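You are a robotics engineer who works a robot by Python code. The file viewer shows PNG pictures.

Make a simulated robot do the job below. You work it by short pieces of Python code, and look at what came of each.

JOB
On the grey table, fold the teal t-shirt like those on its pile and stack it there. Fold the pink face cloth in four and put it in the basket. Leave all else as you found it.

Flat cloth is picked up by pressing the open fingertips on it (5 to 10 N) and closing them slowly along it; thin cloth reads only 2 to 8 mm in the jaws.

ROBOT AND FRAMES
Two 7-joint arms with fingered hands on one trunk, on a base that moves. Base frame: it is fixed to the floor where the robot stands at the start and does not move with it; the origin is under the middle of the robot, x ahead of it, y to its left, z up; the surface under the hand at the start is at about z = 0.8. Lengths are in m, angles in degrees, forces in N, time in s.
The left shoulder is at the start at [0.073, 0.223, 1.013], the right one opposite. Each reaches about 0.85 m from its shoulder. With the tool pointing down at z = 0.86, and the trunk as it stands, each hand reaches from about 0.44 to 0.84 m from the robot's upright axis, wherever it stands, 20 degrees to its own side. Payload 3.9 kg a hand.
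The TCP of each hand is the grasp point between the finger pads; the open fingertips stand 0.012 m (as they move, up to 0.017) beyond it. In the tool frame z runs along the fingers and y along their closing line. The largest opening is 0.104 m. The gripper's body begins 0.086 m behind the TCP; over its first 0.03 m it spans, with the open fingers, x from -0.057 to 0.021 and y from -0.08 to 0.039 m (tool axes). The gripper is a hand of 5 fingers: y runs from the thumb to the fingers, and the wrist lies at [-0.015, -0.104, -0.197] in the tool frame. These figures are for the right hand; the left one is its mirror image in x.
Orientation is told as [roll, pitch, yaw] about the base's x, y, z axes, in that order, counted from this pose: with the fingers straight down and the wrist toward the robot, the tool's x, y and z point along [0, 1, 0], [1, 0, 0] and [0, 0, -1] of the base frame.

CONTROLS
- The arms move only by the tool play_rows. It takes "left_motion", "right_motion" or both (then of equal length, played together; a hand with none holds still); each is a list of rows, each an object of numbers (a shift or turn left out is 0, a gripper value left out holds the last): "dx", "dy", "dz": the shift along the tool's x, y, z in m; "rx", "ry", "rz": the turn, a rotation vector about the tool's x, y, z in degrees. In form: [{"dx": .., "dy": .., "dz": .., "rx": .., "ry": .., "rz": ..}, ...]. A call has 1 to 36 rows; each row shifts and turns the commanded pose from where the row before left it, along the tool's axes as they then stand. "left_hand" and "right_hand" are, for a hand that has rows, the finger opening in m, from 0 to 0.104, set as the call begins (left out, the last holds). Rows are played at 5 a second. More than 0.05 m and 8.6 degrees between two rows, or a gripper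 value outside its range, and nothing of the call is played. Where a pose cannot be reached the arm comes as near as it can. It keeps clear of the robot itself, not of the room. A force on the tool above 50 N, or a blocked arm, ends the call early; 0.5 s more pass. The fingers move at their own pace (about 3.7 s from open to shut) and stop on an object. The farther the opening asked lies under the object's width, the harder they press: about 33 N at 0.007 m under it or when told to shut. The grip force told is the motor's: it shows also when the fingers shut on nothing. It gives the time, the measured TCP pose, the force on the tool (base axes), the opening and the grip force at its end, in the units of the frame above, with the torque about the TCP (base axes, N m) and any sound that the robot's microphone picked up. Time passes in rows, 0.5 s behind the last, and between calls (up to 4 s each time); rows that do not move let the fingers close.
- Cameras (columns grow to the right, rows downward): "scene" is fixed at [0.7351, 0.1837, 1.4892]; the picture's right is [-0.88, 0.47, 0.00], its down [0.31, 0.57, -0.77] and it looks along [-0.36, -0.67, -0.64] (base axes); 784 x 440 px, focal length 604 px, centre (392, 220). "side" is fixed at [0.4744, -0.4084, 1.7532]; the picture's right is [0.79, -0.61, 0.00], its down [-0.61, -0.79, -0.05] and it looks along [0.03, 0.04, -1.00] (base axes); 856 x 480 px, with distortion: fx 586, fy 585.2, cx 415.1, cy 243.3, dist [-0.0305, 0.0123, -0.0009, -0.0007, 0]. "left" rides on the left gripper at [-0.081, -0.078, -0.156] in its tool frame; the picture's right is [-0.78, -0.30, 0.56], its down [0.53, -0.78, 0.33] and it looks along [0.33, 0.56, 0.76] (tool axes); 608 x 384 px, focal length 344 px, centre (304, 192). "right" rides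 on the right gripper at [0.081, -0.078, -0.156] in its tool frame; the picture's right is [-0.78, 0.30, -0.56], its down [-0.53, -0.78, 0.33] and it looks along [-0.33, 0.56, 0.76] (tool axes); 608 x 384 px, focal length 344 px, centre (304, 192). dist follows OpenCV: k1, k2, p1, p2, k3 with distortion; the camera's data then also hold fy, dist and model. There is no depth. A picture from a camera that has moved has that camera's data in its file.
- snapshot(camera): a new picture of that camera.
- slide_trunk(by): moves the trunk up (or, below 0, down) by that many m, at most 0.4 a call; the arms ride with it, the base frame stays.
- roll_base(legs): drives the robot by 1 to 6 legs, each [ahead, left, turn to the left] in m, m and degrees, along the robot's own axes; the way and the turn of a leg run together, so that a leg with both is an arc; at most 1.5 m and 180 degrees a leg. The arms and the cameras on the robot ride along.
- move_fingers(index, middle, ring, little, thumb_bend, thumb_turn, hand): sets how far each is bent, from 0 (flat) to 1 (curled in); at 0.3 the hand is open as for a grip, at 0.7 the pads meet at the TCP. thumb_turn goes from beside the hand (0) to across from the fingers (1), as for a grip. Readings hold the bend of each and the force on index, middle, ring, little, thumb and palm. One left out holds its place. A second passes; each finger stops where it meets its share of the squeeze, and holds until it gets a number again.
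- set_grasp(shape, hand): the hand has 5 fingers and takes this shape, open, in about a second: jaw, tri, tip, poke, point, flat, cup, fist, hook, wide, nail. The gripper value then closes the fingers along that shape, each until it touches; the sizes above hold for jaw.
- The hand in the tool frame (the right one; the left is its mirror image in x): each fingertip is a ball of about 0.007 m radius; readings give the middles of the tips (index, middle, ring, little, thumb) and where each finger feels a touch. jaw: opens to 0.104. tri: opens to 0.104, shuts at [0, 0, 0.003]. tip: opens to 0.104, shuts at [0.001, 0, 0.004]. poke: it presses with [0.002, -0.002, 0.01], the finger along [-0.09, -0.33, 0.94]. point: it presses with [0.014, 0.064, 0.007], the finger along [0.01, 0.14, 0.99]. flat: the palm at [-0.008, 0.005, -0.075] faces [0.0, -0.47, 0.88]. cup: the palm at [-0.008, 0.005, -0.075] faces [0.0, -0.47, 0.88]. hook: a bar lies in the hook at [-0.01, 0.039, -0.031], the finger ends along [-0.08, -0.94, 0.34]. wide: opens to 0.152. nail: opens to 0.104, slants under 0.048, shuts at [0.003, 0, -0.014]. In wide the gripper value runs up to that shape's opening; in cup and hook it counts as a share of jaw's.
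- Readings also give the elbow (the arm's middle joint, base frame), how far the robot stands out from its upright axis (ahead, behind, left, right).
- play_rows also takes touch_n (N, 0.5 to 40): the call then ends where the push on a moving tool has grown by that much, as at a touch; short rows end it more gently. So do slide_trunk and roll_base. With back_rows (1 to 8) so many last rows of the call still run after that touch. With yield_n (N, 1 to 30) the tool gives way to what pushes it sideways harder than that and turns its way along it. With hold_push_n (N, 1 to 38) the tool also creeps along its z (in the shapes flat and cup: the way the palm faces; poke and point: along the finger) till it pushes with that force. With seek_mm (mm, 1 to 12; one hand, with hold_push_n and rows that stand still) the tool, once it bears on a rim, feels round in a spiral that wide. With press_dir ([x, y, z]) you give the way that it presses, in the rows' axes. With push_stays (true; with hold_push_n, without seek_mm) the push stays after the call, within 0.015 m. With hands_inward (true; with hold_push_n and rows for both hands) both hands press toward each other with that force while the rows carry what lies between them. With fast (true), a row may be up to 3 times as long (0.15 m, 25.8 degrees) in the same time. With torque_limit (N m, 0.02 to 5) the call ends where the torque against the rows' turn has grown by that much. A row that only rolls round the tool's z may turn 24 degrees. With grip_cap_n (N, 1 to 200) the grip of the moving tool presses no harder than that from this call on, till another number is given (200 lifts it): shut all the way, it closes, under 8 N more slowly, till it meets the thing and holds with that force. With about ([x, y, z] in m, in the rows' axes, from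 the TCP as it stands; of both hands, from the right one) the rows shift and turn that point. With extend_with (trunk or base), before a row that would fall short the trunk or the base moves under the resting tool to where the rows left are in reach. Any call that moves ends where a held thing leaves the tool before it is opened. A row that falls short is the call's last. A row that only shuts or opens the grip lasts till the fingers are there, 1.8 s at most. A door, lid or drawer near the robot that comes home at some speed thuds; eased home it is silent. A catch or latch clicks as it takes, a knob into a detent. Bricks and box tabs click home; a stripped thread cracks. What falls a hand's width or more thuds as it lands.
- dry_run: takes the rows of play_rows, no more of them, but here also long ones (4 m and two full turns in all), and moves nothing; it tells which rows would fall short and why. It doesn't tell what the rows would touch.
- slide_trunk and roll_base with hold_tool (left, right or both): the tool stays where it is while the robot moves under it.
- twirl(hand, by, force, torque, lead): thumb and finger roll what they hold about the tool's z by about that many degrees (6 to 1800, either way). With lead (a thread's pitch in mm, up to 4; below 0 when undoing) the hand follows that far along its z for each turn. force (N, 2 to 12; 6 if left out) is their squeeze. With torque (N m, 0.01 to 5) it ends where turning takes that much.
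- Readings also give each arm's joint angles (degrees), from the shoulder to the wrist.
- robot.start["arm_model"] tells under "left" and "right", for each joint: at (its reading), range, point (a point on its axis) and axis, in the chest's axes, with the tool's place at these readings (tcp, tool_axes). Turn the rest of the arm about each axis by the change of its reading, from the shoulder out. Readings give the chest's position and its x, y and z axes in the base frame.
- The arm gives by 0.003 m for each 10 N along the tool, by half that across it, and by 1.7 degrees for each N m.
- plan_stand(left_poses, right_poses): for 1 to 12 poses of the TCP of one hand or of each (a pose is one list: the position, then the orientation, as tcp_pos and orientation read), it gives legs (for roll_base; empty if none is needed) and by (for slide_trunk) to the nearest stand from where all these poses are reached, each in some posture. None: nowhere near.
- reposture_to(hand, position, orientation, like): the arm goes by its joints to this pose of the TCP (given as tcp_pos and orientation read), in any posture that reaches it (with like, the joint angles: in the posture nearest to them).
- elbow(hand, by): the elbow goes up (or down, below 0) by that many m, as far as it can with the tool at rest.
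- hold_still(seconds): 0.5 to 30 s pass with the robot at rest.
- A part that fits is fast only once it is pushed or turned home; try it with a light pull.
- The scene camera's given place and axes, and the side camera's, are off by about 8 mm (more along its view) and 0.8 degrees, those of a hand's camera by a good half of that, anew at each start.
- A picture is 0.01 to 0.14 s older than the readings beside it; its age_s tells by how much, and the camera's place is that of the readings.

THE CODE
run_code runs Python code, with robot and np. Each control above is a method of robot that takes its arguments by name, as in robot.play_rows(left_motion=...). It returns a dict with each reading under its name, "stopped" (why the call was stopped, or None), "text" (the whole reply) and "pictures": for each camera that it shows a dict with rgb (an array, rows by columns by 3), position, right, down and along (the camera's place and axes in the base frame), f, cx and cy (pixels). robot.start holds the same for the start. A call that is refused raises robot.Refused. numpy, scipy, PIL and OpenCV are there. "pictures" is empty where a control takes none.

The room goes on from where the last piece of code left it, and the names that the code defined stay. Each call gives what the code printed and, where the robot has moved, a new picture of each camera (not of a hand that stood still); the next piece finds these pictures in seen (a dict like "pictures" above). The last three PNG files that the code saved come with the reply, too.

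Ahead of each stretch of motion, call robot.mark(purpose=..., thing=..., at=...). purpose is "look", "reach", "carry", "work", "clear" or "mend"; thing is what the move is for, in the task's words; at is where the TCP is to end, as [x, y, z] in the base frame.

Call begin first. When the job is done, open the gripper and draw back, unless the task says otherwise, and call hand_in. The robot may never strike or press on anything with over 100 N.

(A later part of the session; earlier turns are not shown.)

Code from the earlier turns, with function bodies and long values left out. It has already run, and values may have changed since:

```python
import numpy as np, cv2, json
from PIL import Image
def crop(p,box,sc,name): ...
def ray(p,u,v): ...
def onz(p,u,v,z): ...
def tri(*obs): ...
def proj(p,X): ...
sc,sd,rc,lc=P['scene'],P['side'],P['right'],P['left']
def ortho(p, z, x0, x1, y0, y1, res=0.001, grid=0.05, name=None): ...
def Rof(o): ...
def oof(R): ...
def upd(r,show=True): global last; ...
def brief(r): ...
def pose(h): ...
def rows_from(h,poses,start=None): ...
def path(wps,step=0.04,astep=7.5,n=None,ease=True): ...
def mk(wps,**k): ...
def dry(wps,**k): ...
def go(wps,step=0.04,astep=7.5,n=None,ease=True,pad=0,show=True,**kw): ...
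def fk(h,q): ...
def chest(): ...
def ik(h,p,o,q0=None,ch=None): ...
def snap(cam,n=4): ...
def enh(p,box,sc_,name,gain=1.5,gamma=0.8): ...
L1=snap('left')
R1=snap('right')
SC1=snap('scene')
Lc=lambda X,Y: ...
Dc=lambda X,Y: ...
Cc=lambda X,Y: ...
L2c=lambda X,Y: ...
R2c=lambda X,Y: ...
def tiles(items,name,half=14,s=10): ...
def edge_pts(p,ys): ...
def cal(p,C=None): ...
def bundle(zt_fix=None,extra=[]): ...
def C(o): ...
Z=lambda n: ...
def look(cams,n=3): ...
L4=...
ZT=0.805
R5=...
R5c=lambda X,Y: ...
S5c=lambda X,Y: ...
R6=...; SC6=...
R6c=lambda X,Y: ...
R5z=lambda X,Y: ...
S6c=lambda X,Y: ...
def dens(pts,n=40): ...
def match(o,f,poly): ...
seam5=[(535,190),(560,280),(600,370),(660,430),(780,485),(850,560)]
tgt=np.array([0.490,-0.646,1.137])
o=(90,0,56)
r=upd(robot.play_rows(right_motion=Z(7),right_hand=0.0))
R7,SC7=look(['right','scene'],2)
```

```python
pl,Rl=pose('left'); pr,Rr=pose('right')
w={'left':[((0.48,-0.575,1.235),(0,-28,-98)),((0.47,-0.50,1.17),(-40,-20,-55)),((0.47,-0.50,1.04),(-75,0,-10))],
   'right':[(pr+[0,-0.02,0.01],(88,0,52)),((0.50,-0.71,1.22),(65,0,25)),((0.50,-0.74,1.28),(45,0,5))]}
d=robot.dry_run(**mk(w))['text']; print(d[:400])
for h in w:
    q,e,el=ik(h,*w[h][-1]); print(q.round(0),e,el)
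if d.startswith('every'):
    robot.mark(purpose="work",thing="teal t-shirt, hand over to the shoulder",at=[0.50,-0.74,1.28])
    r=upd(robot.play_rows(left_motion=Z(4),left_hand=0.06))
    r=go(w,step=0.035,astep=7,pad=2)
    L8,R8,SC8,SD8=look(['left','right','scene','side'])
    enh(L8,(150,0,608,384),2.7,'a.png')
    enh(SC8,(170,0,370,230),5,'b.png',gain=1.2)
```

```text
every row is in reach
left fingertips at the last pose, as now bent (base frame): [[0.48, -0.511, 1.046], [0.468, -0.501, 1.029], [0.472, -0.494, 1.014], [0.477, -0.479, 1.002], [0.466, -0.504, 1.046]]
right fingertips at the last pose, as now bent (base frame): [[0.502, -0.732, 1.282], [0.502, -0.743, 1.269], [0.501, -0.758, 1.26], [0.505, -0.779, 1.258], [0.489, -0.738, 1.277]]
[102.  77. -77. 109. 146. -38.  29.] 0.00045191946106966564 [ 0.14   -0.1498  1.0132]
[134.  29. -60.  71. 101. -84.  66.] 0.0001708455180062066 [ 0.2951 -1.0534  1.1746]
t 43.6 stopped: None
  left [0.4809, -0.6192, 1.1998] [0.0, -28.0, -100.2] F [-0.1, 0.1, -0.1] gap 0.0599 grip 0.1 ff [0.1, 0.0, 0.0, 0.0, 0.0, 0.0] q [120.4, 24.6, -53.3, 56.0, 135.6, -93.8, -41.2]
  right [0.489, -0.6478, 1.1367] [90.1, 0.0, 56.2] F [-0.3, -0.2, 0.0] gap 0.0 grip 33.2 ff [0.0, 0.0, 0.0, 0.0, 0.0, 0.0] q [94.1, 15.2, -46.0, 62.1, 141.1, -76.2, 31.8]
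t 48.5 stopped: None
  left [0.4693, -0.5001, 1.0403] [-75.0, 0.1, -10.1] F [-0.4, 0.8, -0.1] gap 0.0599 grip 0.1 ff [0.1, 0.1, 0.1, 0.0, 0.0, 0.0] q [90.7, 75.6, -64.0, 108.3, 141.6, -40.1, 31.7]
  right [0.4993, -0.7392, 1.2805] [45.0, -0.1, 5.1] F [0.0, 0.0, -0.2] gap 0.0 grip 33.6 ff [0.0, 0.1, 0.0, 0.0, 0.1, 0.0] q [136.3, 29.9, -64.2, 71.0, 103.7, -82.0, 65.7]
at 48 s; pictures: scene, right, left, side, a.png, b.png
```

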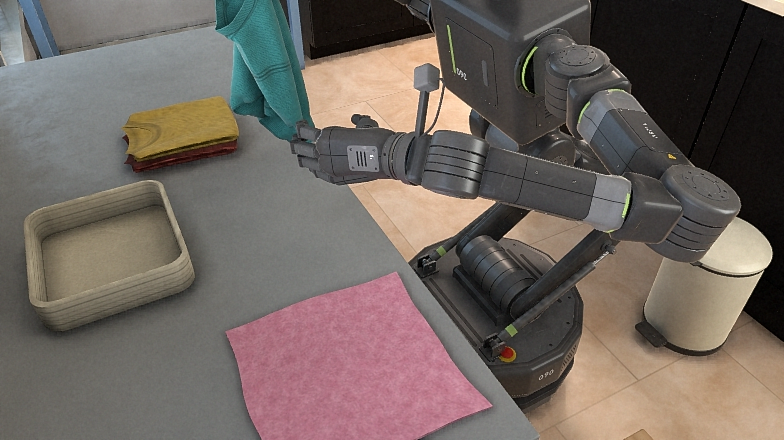

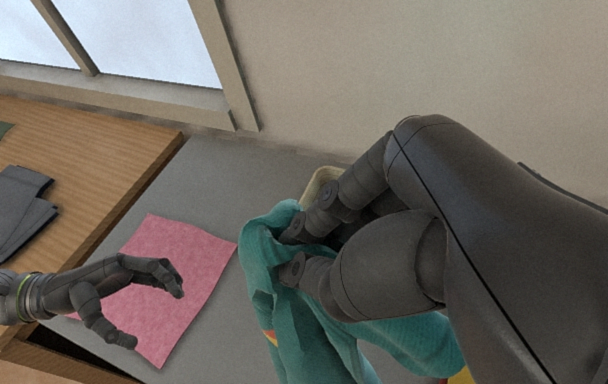

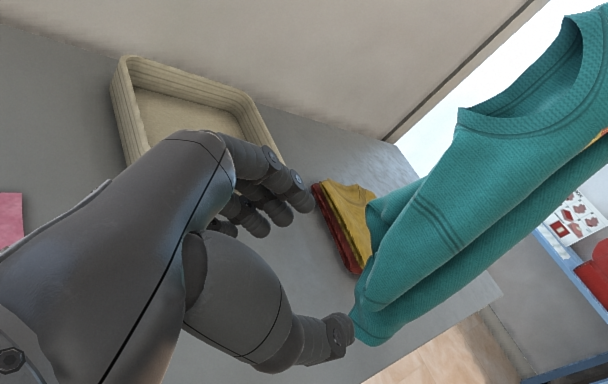

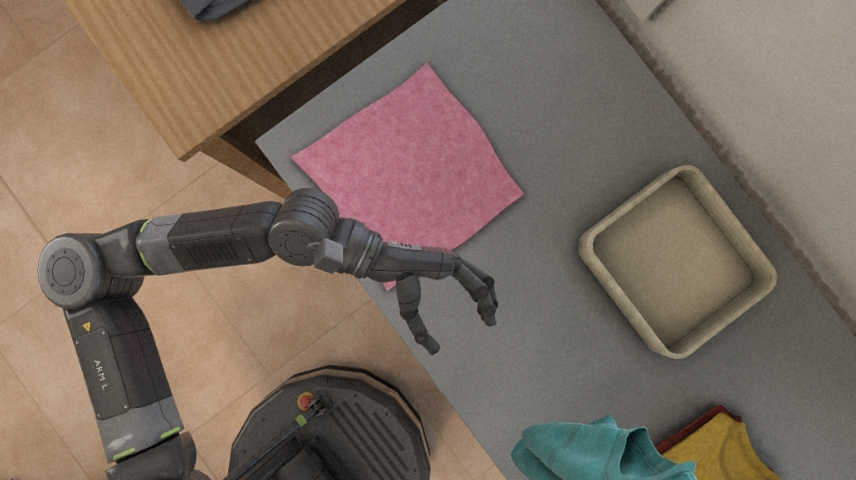

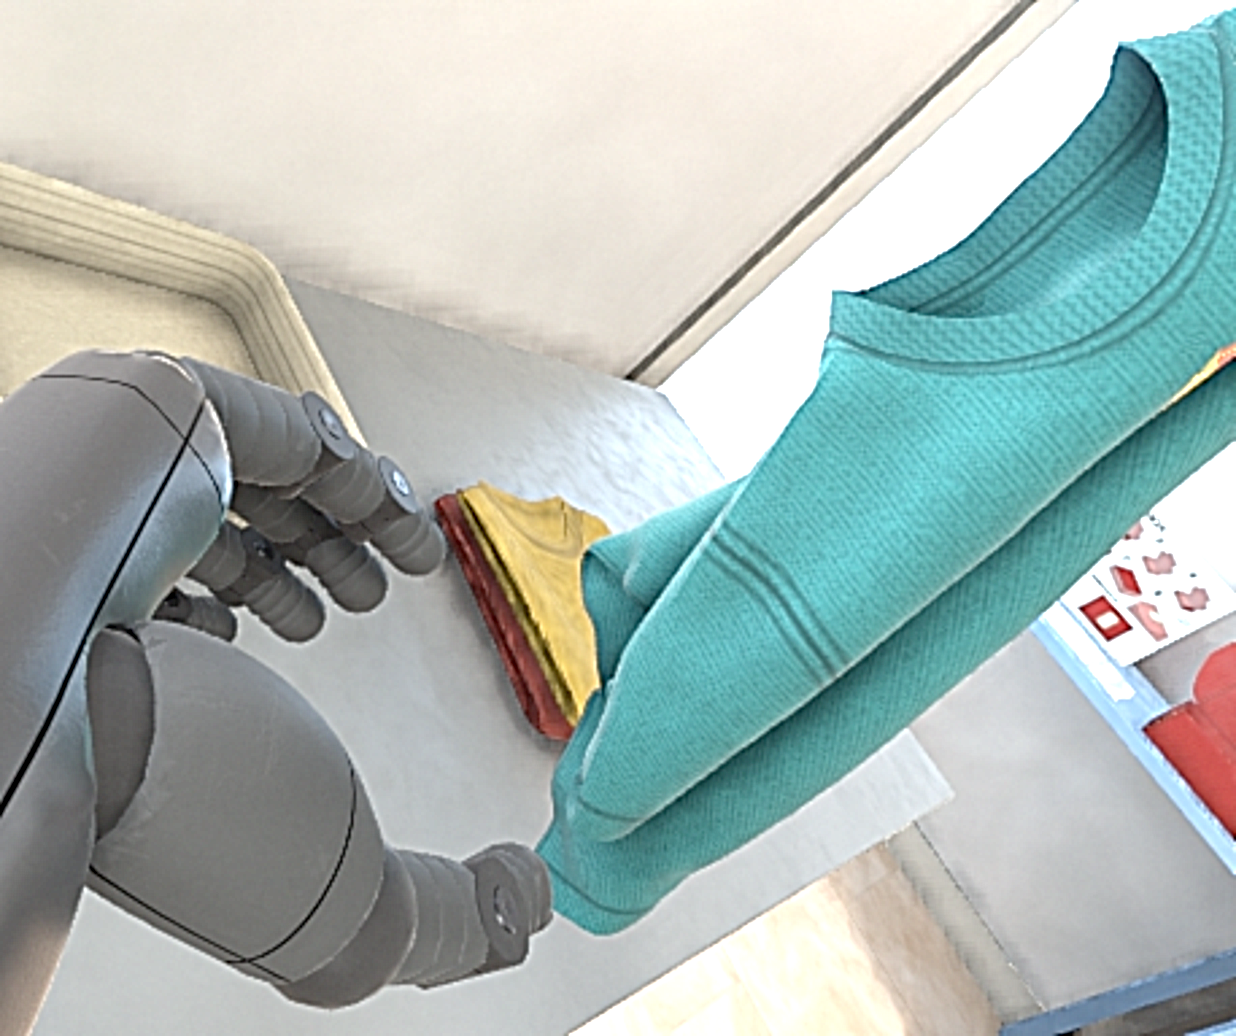

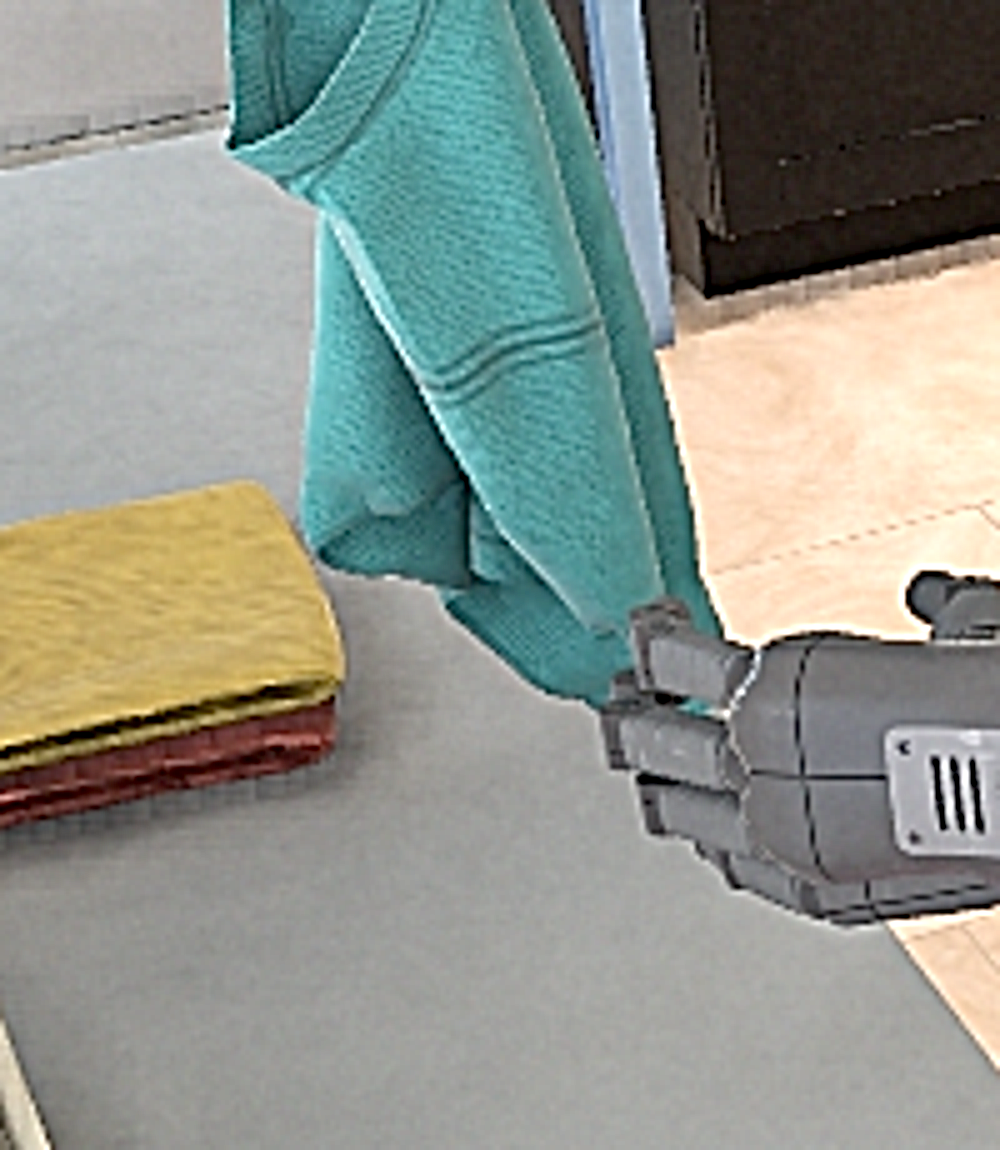

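```python
L8c=lambda X,Y:(cal(L8),150+X/2.7,Y/2.7); S8c=lambda X,Y:(cal(SC8),170+X/5,Y/5)
print('collar B',tri(L8c(835,292),S8c(227,148)))
print('collar A',onz(*L8c(1120,45),1.25))
print('collar stitch',tri(L8c(826,343),S8c(295,192)))
print('seam top',tri(L8c(718,537),S8c(432,394)))
seam8=[(432,394),(470,375),(510,345),(550,333),(602,322)]
for X in [(718,537),(750,560),(780,590),(810,635),(838,668)]: print(X,match(L8c(*X),S8c,seam8))
for X in [(790,430),(745,490),(680,590),(625,660),(590,760)]: print('edge',X,match(L8c(*X),S8c,[(320,210),(432,394),(490,520),(560,600),(610,640)]))
print('fold',tri(L8c(588,550),S8c(322,555)))
enh(SD8,(490,390,720,480),6,'a.png',gain=1.2)
a=ortho(cal(SD8),1.07,0.38,0.6,-0.82,-0.6,res=0.0004,grid=0.02,name='b.png')
```

```text
collar B (array([ 0.5583, -0.6903,  1.1258]), [0.0012, 0.0012])
collar A [ 0.616  -0.8251  1.25  ]
collar stitch (array([ 0.5428, -0.6809,  1.1136]), [0.0003, 0.0003])
seam top (array([ 0.5122, -0.6787,  1.0434]), [0.0012, 0.0012])
(718, 537) (array([ 0.5094, -0.6704,  1.0477]), [0.0, 0.0], array([448., 386.]))
(750, 560) (array([ 0.4963, -0.6706,  1.0521]), [0.0, 0.0], array([485., 363.]))
(780, 590) (array([ 0.4842, -0.6801,  1.0515]), [0.0, 0.0], array([512., 344.]))
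(810, 635) (array([ 0.4675, -0.6882,  1.0483]), [0.0, 0.0], array([554., 332.]))
(838, 668) (array([ 0.4531, -0.6823,  1.0512]), [0.0003, 0.0003], array([602., 322.]))
edge (790, 430) (array([ 0.5282, -0.6844,  1.0858]), [0.0, 0.0], array([354., 267.]))
edge (745, 490) (array([ 0.5198, -0.6804,  1.0622]), [0.0001, 0.0001], array([398., 337.]))
edge (680, 590) (array([ 0.5059, -0.6834,  1.0192]), [0.0001, 0.0001], array([457., 449.]))
edge (625, 660) (array([ 0.4959, -0.68  ,  0.9861]), [0.0002, 0.0002], array([504., 536.]))
edge (590, 760) (array([ 0.4726, -0.6841,  0.9469]), [0.0001, 0.0001], array([581., 616.]))
fold (array([ 0.5502, -0.7053,  0.9831]), [0.0012, 0.0012])
at 48 s; pictures: a.png, b.png
```

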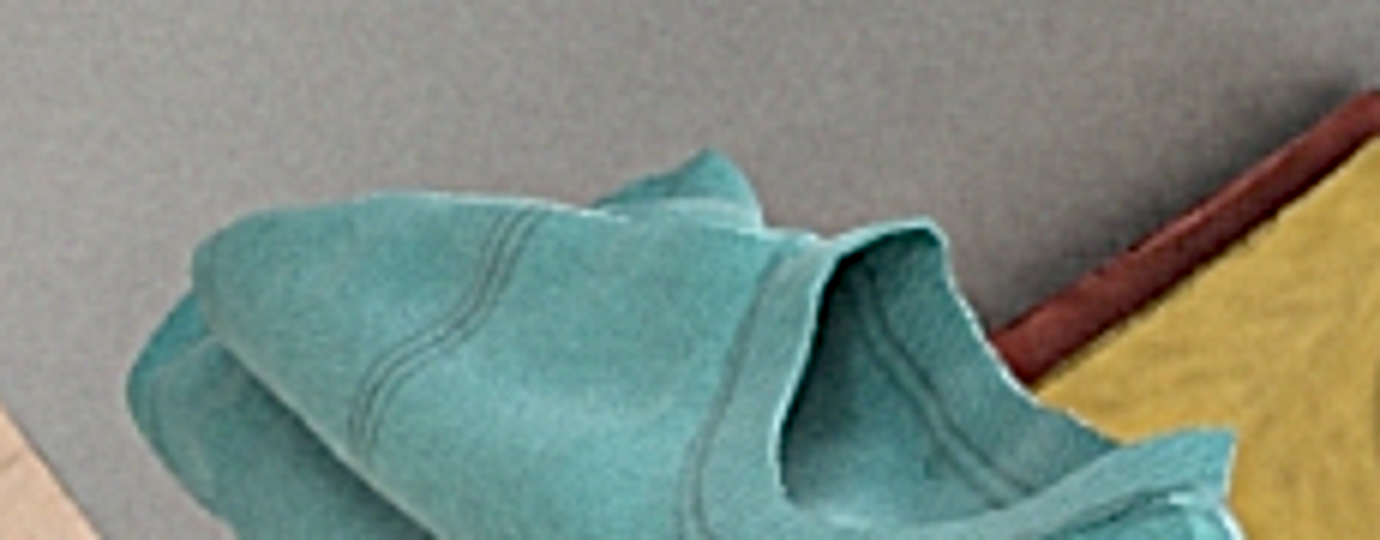

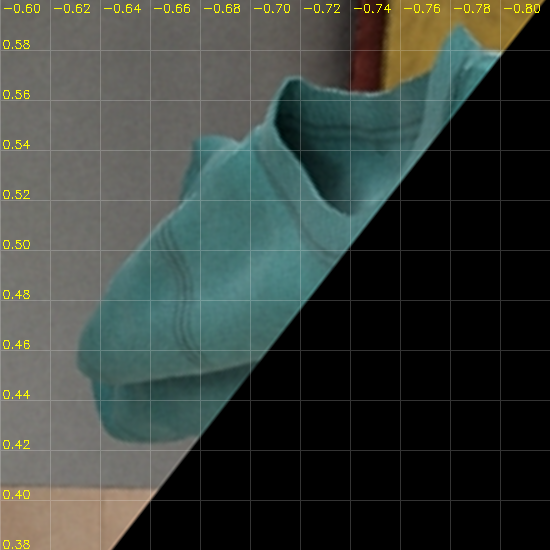

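```python
tgt=np.array([0.492,-0.683,1.030]); o=(-92,0,-55); zdir=Rof(o)[:,2]
q,e,el=ik('left',tgt-0.055*zdir,o); print(q.round(0),e,el)
d=robot.dry_run(**mk({'left':[(tgt-0.055*zdir,o),(tgt,o)]}))['text']; print(d[:400])
if d.startswith('every'):
    robot.mark(purpose="reach",thing="teal t-shirt, second shoulder",at=tgt.tolist())
    r=go({'left':[(tgt-0.055*zdir,o)]},step=0.03,astep=6,left_hand=0.045)
    L9,SC9,SD9=look(['left','scene','side'])
    enh(L9,(150,0,608,384),2.7,'a.png')
    enh(SD9,(490,330,720,480),5,'b.png',gain=1.2)
```

```text
[ 91.  21. -61.  47. 156. -87.  11.] 0.0006086901400922821 [ 0.3522 -0.3635  0.9609]
every row is in reach
left fingertips at the last pose, as now bent (base frame): [[0.511, -0.715, 1.036], [0.51, -0.716, 1.019], [0.513, -0.714, 1.003], [0.524, -0.71, 0.987], [0.468, -0.654, 1.03]]
t 51.3 stopped: None
  left [0.5383, -0.6511, 1.0282] [-92.0, -0.2, -54.7] F [-0.6, 0.2, 0.4] gap 0.0458 grip 0.1 ff [0.1, 0.1, 0.0, 0.0, 0.0, 0.0] q [86.2, 17.9, -45.0, 48.0, 142.0, -89.6, 17.0]
  right [0.4994, -0.7408, 1.2805] [45.1, -0.1, 5.1] F [-0.6, -0.4, -0.6] gap 0.0 grip 33.2 ff [0.0, 0.0, 0.1, 0.1, 0.0, 0.0] q [137.5, 30.3, -66.0, 71.1, 105.2, -81.1, 65.6]
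at 51 s; pictures: scene, left, side, a.png, b.png
```

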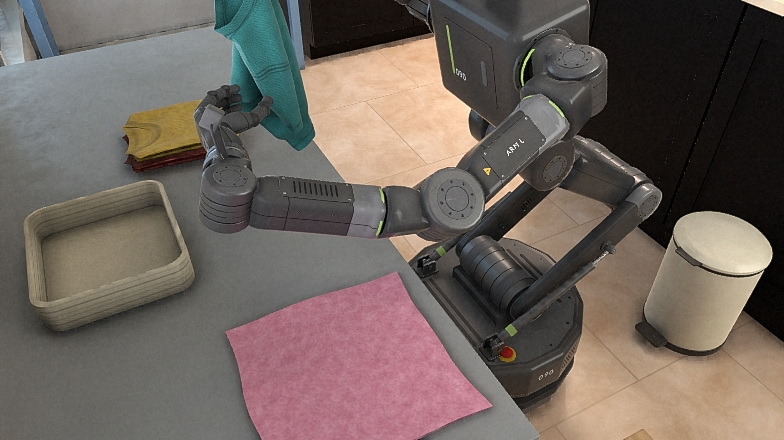

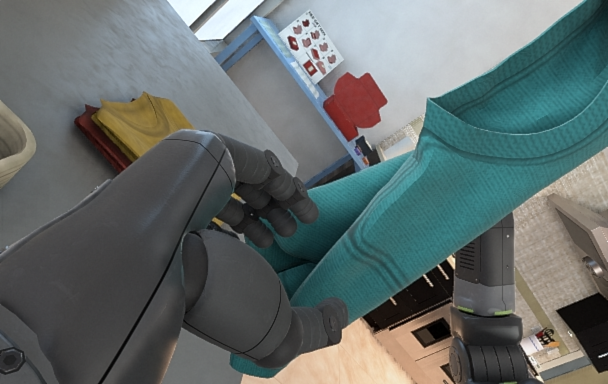

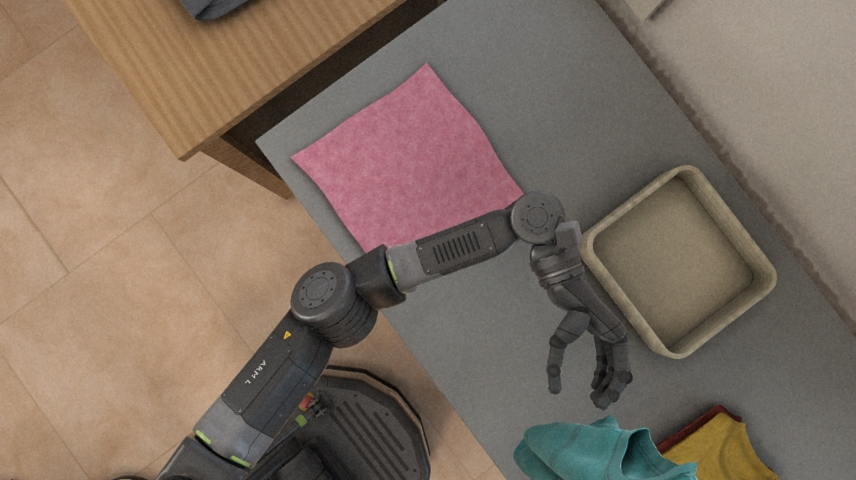

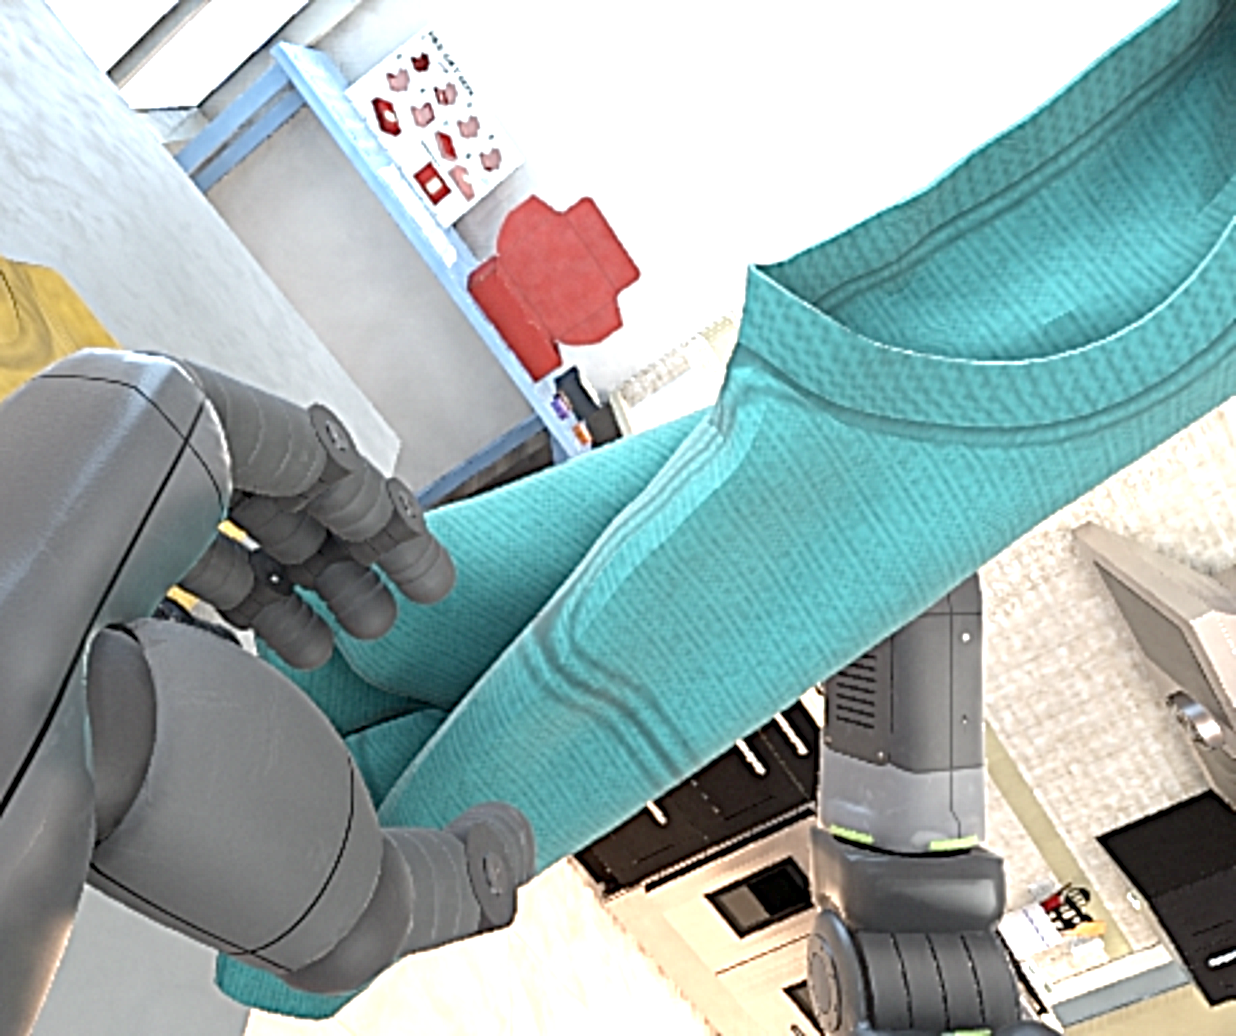

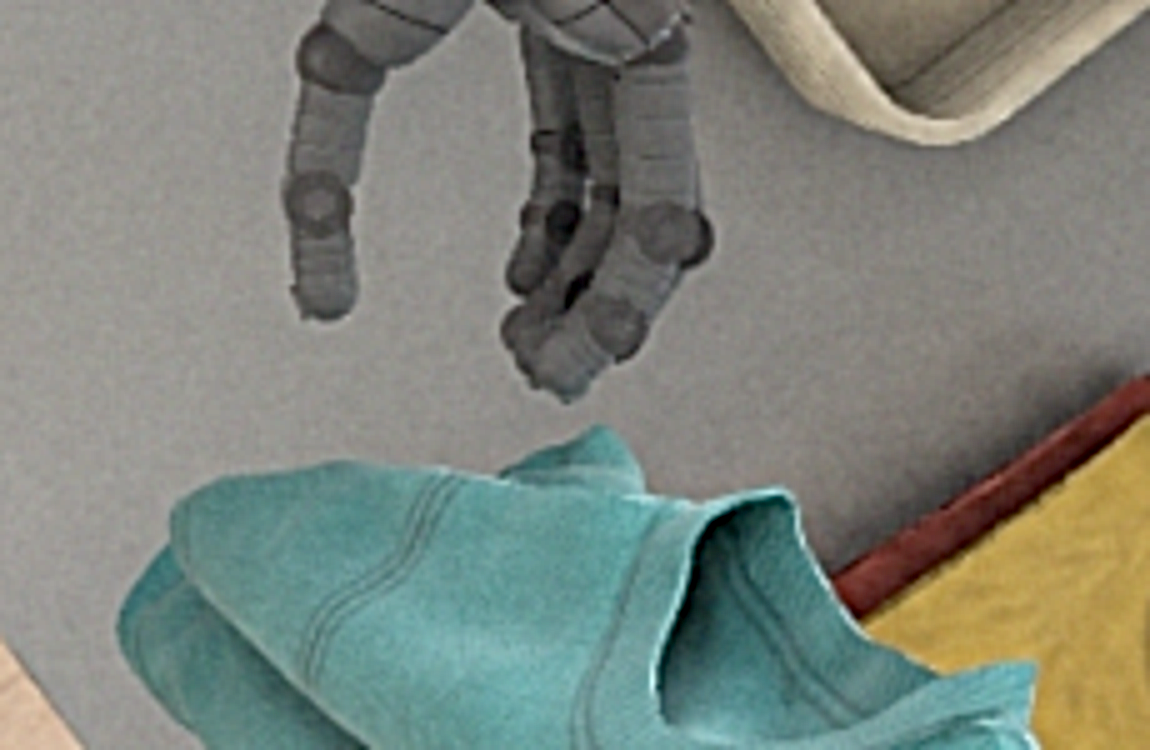

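```python
L9c=lambda X,Y:(cal(L9),150+X/2.7,Y/2.7); D9c=lambda X,Y:(cal(SD9),490+X/5,330+Y/5)
X,e=tri(L9c(548,650),D9c(452,473)); print(X,e)
print(tri(L9c(548,650),L8c(718,537)))
print(tri(L9c(600,690),D9c(410,555)),tri(L9c(685,765),D9c(312,680)))
print('collar',tri(L9c(750,263),D9c(785,490)))
tgt=X+np.array([-0.020,-0.008,-0.015]); print(tgt)
if np.linalg.norm(tgt-[0.492,-0.683,1.030])<0.012:
    r=go({'left':[(tgt,(-92,0,-57))]},step=0.016)
    L9,SC9,SD9=look(['left','scene','side'],2)
    enh(L9,(150,0,608,384),2.7,'a.png')
    enh(SD9,(490,330,720,480),5,'b.png',gain=1.2)
```

```text
[ 0.5152 -0.6787  1.0434] [0.0028, 0.0028]
(array([ 0.5139, -0.686 ,  1.0422]), [0.0001, 0.0001])
(array([ 0.4942, -0.6869,  1.045 ]), [0.002, 0.002]) (array([ 0.4568, -0.6944,  1.0482]), [0.0016, 0.0016])
collar (array([ 0.563 , -0.6936,  1.125 ]), [0.0005, 0.0005])
[ 0.4952 -0.6867  1.0284]
t 52.6 stopped: None
  left [0.4945, -0.6872, 1.0282] [-91.6, 0.2, -57.1] F [-0.9, 0.3, 0.0] gap 0.0458 grip 0.1 ff [0.0, 0.0, 0.0, 0.1, 0.0, 0.0] q [81.3, 19.4, -44.8, 63.5, 140.8, -81.8, 22.2]
  right [0.4994, -0.7409, 1.2805] [45.1, -0.1, 5.1] F [-0.4, -0.2, -0.6] gap 0.0 grip 33.1 ff [0.0, 0.0, 0.0, 0.0, 0.0, 0.0] q [137.5, 30.3, -66.0, 71.0, 105.2, -81.1, 65.6]
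at 54 s; pictures: scene, left, side, a.png, b.png
```

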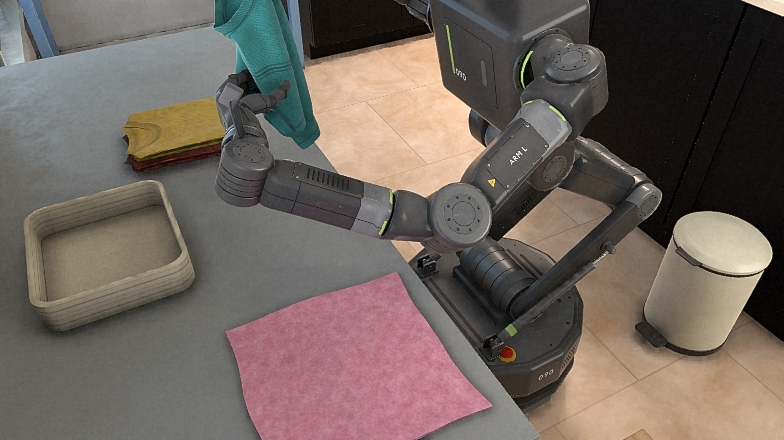

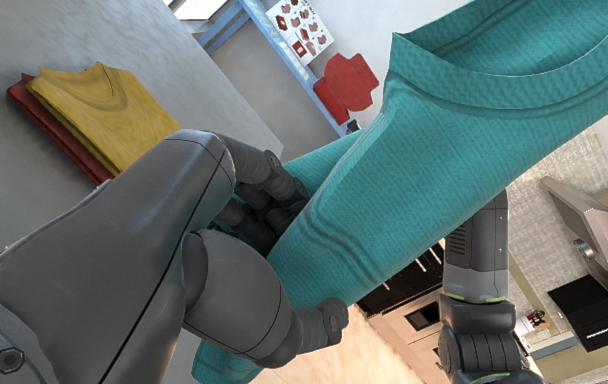

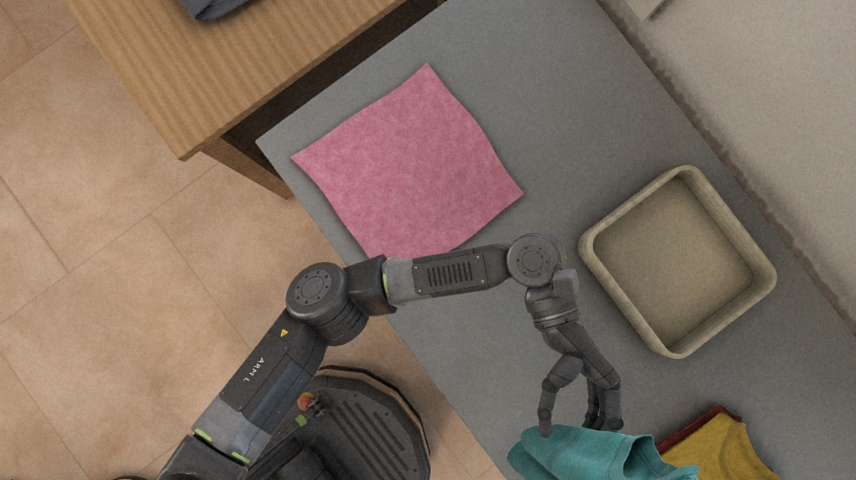

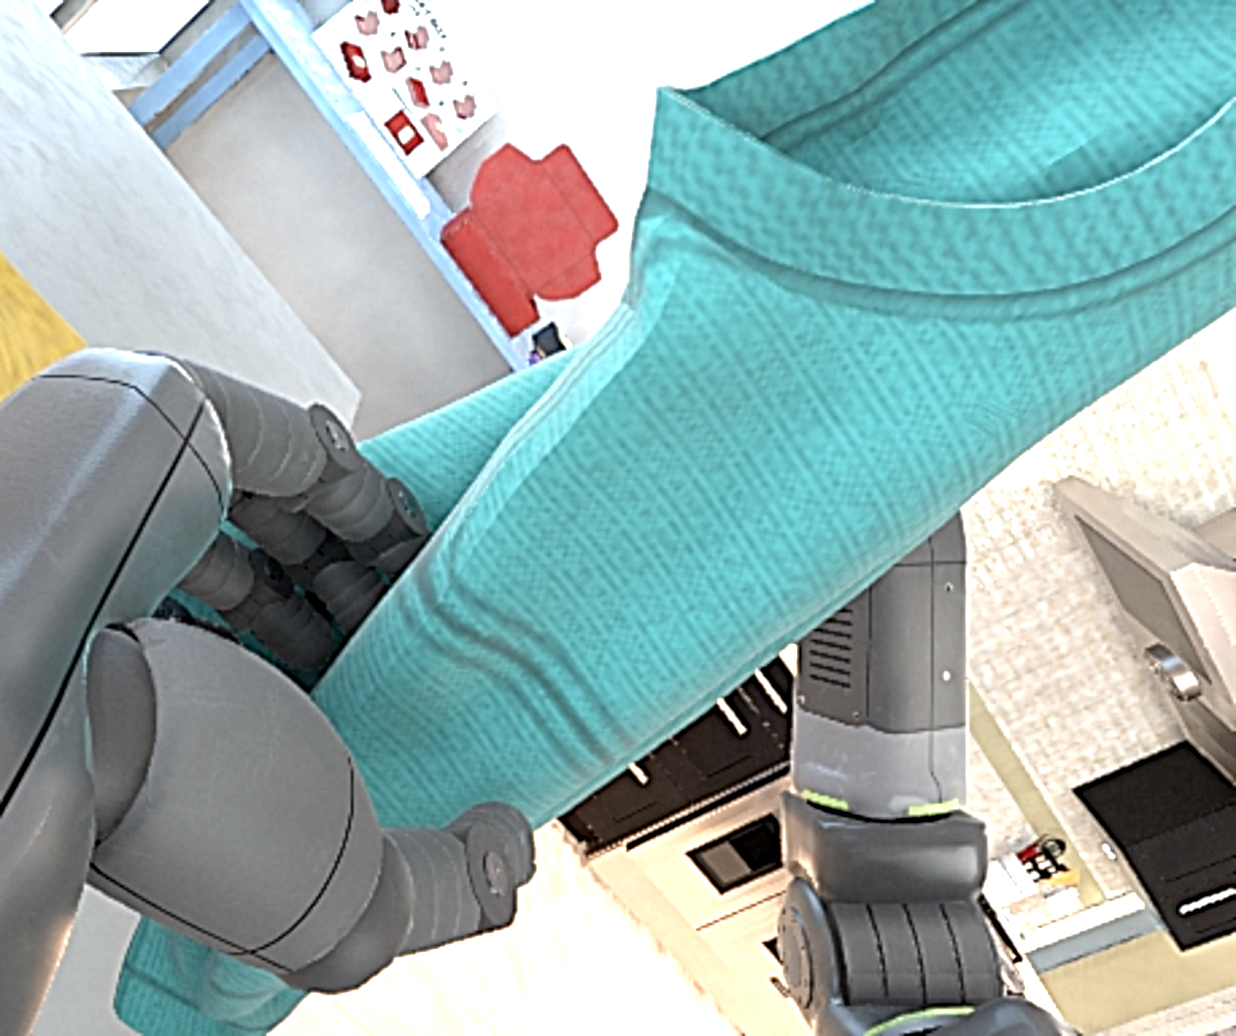

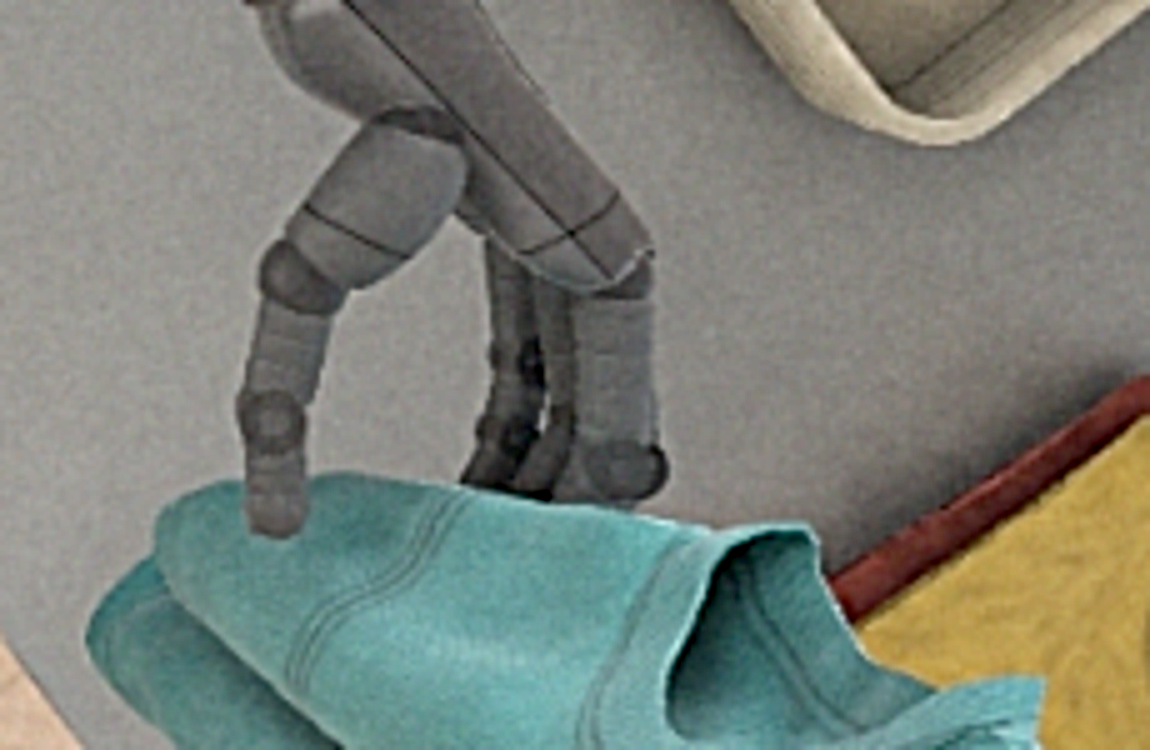

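```python
r=upd(robot.play_rows(left_motion=Z(6),left_hand=0.0))
w={'left':[((0.49,-0.60,1.10),(-70,-5,-35)),((0.49,-0.565,1.18),(-48,-12,-15)),((0.49,-0.558,1.24),(-28,-20,0))],
   'right':[((0.495,-0.78,1.275),(40,-7,3)),((0.49,-0.81,1.26),(34,-14,2)),((0.49,-0.823,1.24),(28,-20,0))]}
o=path(w,step=0.03,astep=7); print([round(np.linalg.norm(a[0]-b[0]),3) for a,b in zip(o['left'],o['right'])])
d=robot.dry_run(**mk(w,step=0.03,astep=7))['text']; print(d[:300])
if d.startswith('every'):
    robot.mark(purpose="work",thing="teal t-shirt, spread by the shoulders",at=[0.49,-0.558,1.24])
    r=go(w,step=0.03,astep=7,pad=3)
    L10,R10,SC10,SD10=look(['left','right','scene','side'],2)
    enh(SC10,(170,0,400,230),5,'b.png',gain=1.2)
```

```text
t 57.6 stopped: None
  left [0.4946, -0.6869, 1.0283] [-91.6, 0.2, -57.1] F [-0.9, 0.2, 0.2] gap 0.0 grip 33.2 ff [0.0, 0.0, 0.0, 0.0, 0.1, 0.0] q [81.4, 19.4, -44.8, 63.4, 140.9, -81.9, 22.2]
  right [0.4994, -0.7408, 1.2805] [45.1, -0.1, 5.1] F [-0.3, -0.3, -0.6] gap 0.0 grip 33.3 ff [0.0, 0.0, 0.0, 0.0, 0.0, 0.1] q [137.5, 30.3, -66.0, 71.1, 105.2, -81.1, 65.6]
[np.float64(0.254), np.float64(0.251), np.float64(0.25), np.float64(0.25), np.float64(0.251), np.float64(0.252), np.float64(0.253), np.float64(0.256), np.float64(0.258), np.float64(0.259), np.float64(0.26), np.float64(0.262), np.float64(0.264), np.float64(0.265)]
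every row is in reach
left fingertips at the last pose, as now bent (base frame): [[0.495, -0.564, 1.24], [0.494, -0.548, 1.231], [0.494, -0.533, 1.226], [0.496, -0.513, 1.231], [0.485, -0.558, 1.235]]
right fingertips at the last pose, as now bent (base frame): [[0.495, -0.814, 1.24], [0.495, -0.83
t 61.1 stopped: None
  left [0.4914, -0.5565, 1.2396] [-28.3, -19.7, 0.1] F [-0.7, -0.2, 0.1] gap 0.0 grip 32.6 ff [0.0, 0.0, 0.0, 0.0, 0.1, 0.0] q [131.7, 43.0, -59.3, 95.1, 84.1, -83.8, 62.5]
  right [0.4905, -0.8228, 1.24] [27.6, -20.1, 0.0] F [-0.2, 0.3, -0.5] gap 0.0 grip 33.2 ff [0.0, 0.0, 0.0, 0.0, 0.1, 0.1] q [138.2, 45.5, -68.4, 95.7, 88.0, -79.2, 63.0]
at 62 s; pictures: scene, right, left, side, b.png
```

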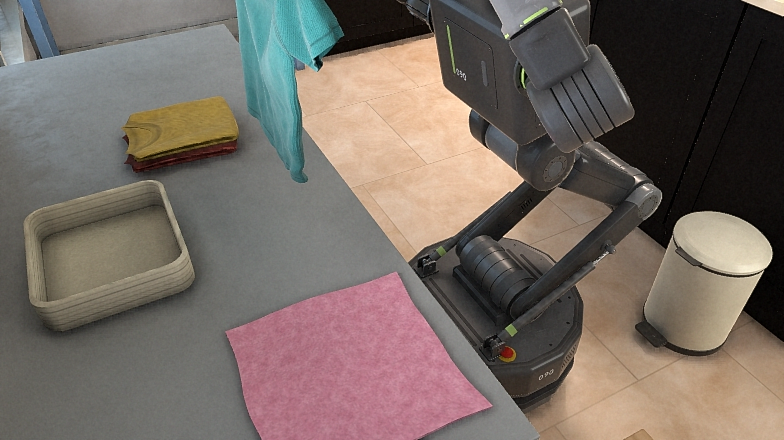

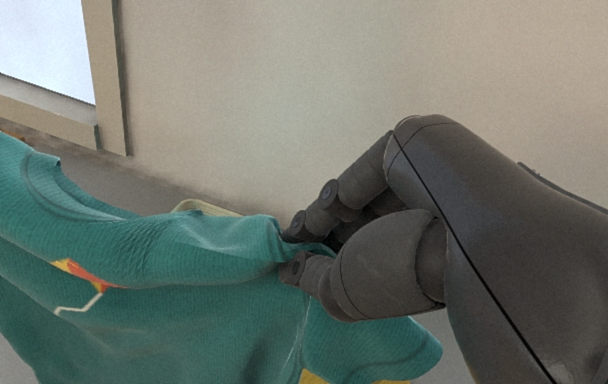

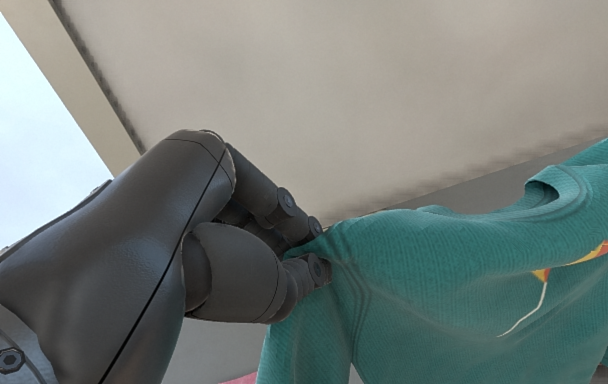

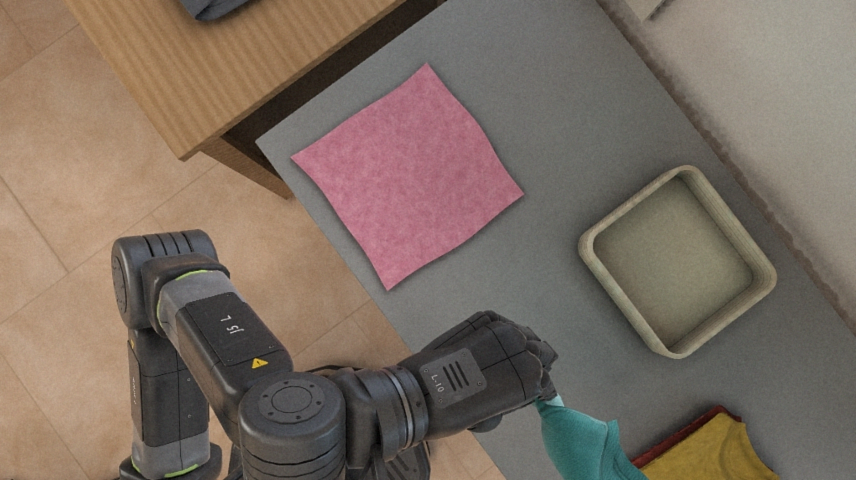

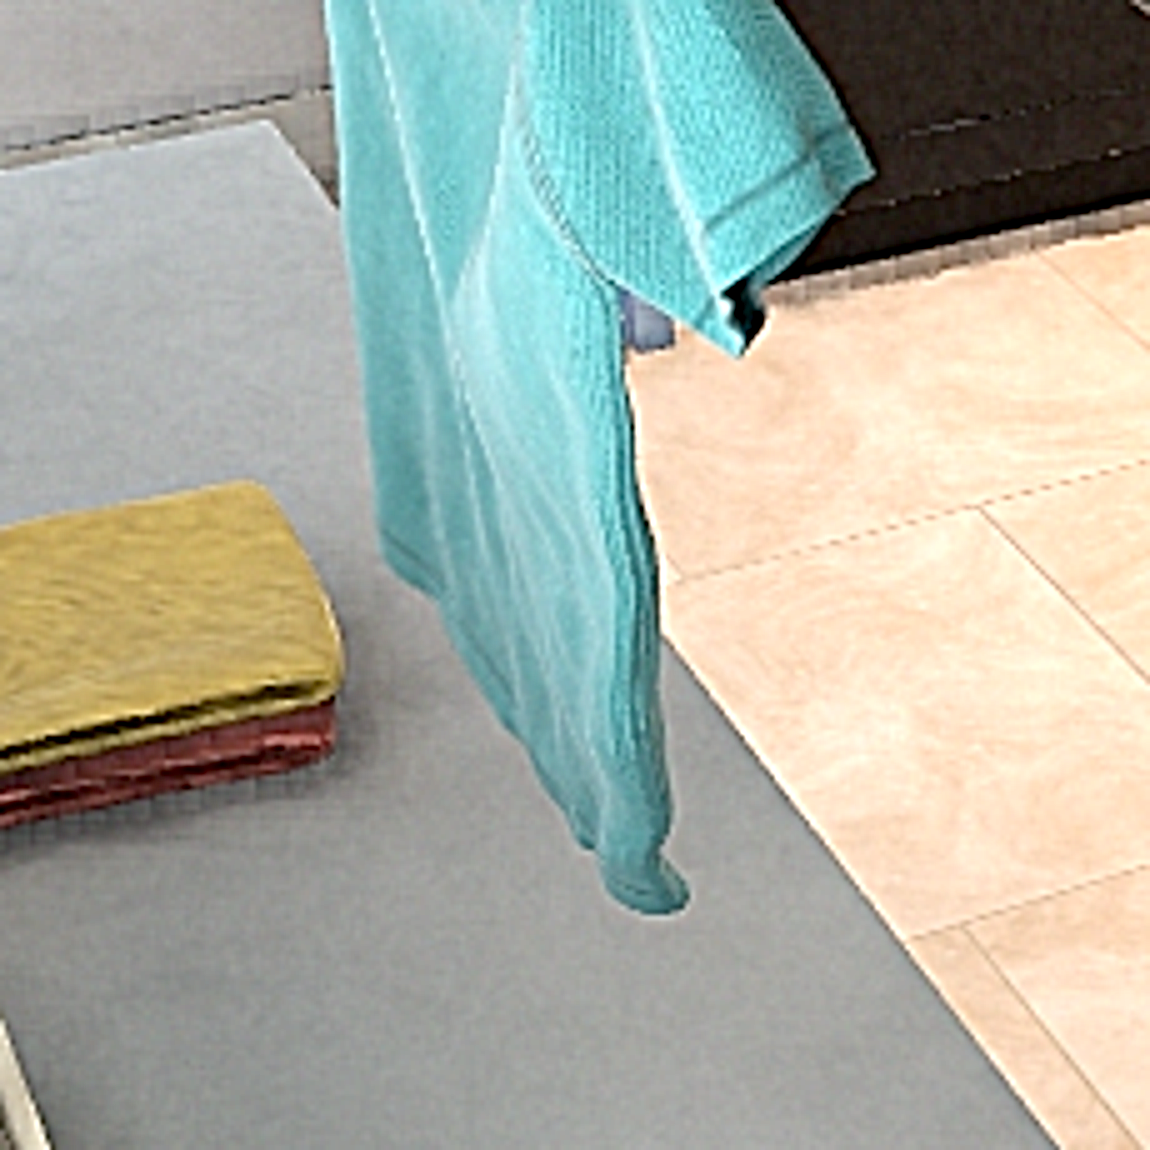

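```python
def ony(p,u,v,y):
    o,d=ray(p,u,v); return o+d*(y-o[1])/d[1]
print('hem left',ony(cal(SC10),300,182,-0.55),'hem right',ony(cal(SC10),247,112,-0.83),'armpit',ony(cal(SC10),294,58,-0.55))
print('table end',onz(cal(sc),225.5,24.5,ZT),onz(cal(sc),0,67,ZT), onz(cal(R1),432,112,ZT),onz(cal(R1),403,370,ZT))
print('far edge',[onz(cal(sd),u,v,ZT) for u,v in [(598,0),(856,331)]],onz(cal(R1),325,2,ZT))
Y=dict(NR=[(R1,140,101),(sc,220+3,97)],FR=[(R1,228,26),(sc,131.5,113.5)],NL=[(L1,408+480/5,410/5),R2c(890,838),(sc,239,135)],FL=[(sd,721,413),(sc,137,158.5)],cL=[(sd,745.5,423.5),(sc,125.5,153.5)],cR=[(sc,121.5,127.7),(L4,240+713/3.5,130+466/3.5)])
for n,o in Y.items(): print(n,tri(*map(C,o)))
a=ortho(cal(R1),0.845,0.45,0.8,-1.12,-0.82,res=0.0007);b=ortho(cal(SC1),0.845,0.45,0.8,-1.12,-0.82,res=0.0007);c=ortho(cal(L4),0.845,0.45,0.8,-1.12,-0.82,res=0.0007)
Image.fromarray(np.hstack([a,b,c])).save('a.png')
enh(L9,(0,50,190,200),6,'b.png',gain=1.2)
enh(L8,(300,160,400,290),8,'c.png',gain=1.2)
```

```text
hem left [ 0.5043 -0.55    0.9216] hem right [ 0.5007 -0.83    0.9025] armpit [ 0.4908 -0.55    1.1251]
table end [ 0.3595 -1.4965  0.805 ] [ 0.9303 -1.5112  0.805 ] [ 0.9506 -1.4945  0.805 ] [ 0.3954 -1.5114  0.805 ]
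far edge [array([ 0.9863, -0.2387,  0.805 ]), array([ 0.9761, -0.9288,  0.805 ])] [ 0.9735 -1.158   0.805 ]
NR (array([ 0.5012, -1.034 ,  0.8376]), [0.0028, 0.0028])
FR (array([ 0.6884, -1.0539,  0.8381]), [0.0001, 0.0001])
NL (array([ 0.5187, -0.8646,  0.8393]), [0.0013, 0.0025, 0.0026])
FL (array([ 0.7101, -0.8778,  0.837 ]), [0.0009, 0.0009])
cL (array([ 0.7285, -0.9157,  0.8326]), [0.002, 0.002])
cR (array([ 0.7173, -1.0079,  0.8377]), [0.001, 0.001])
at 62 s; pictures: a.png, b.png, c.png
```

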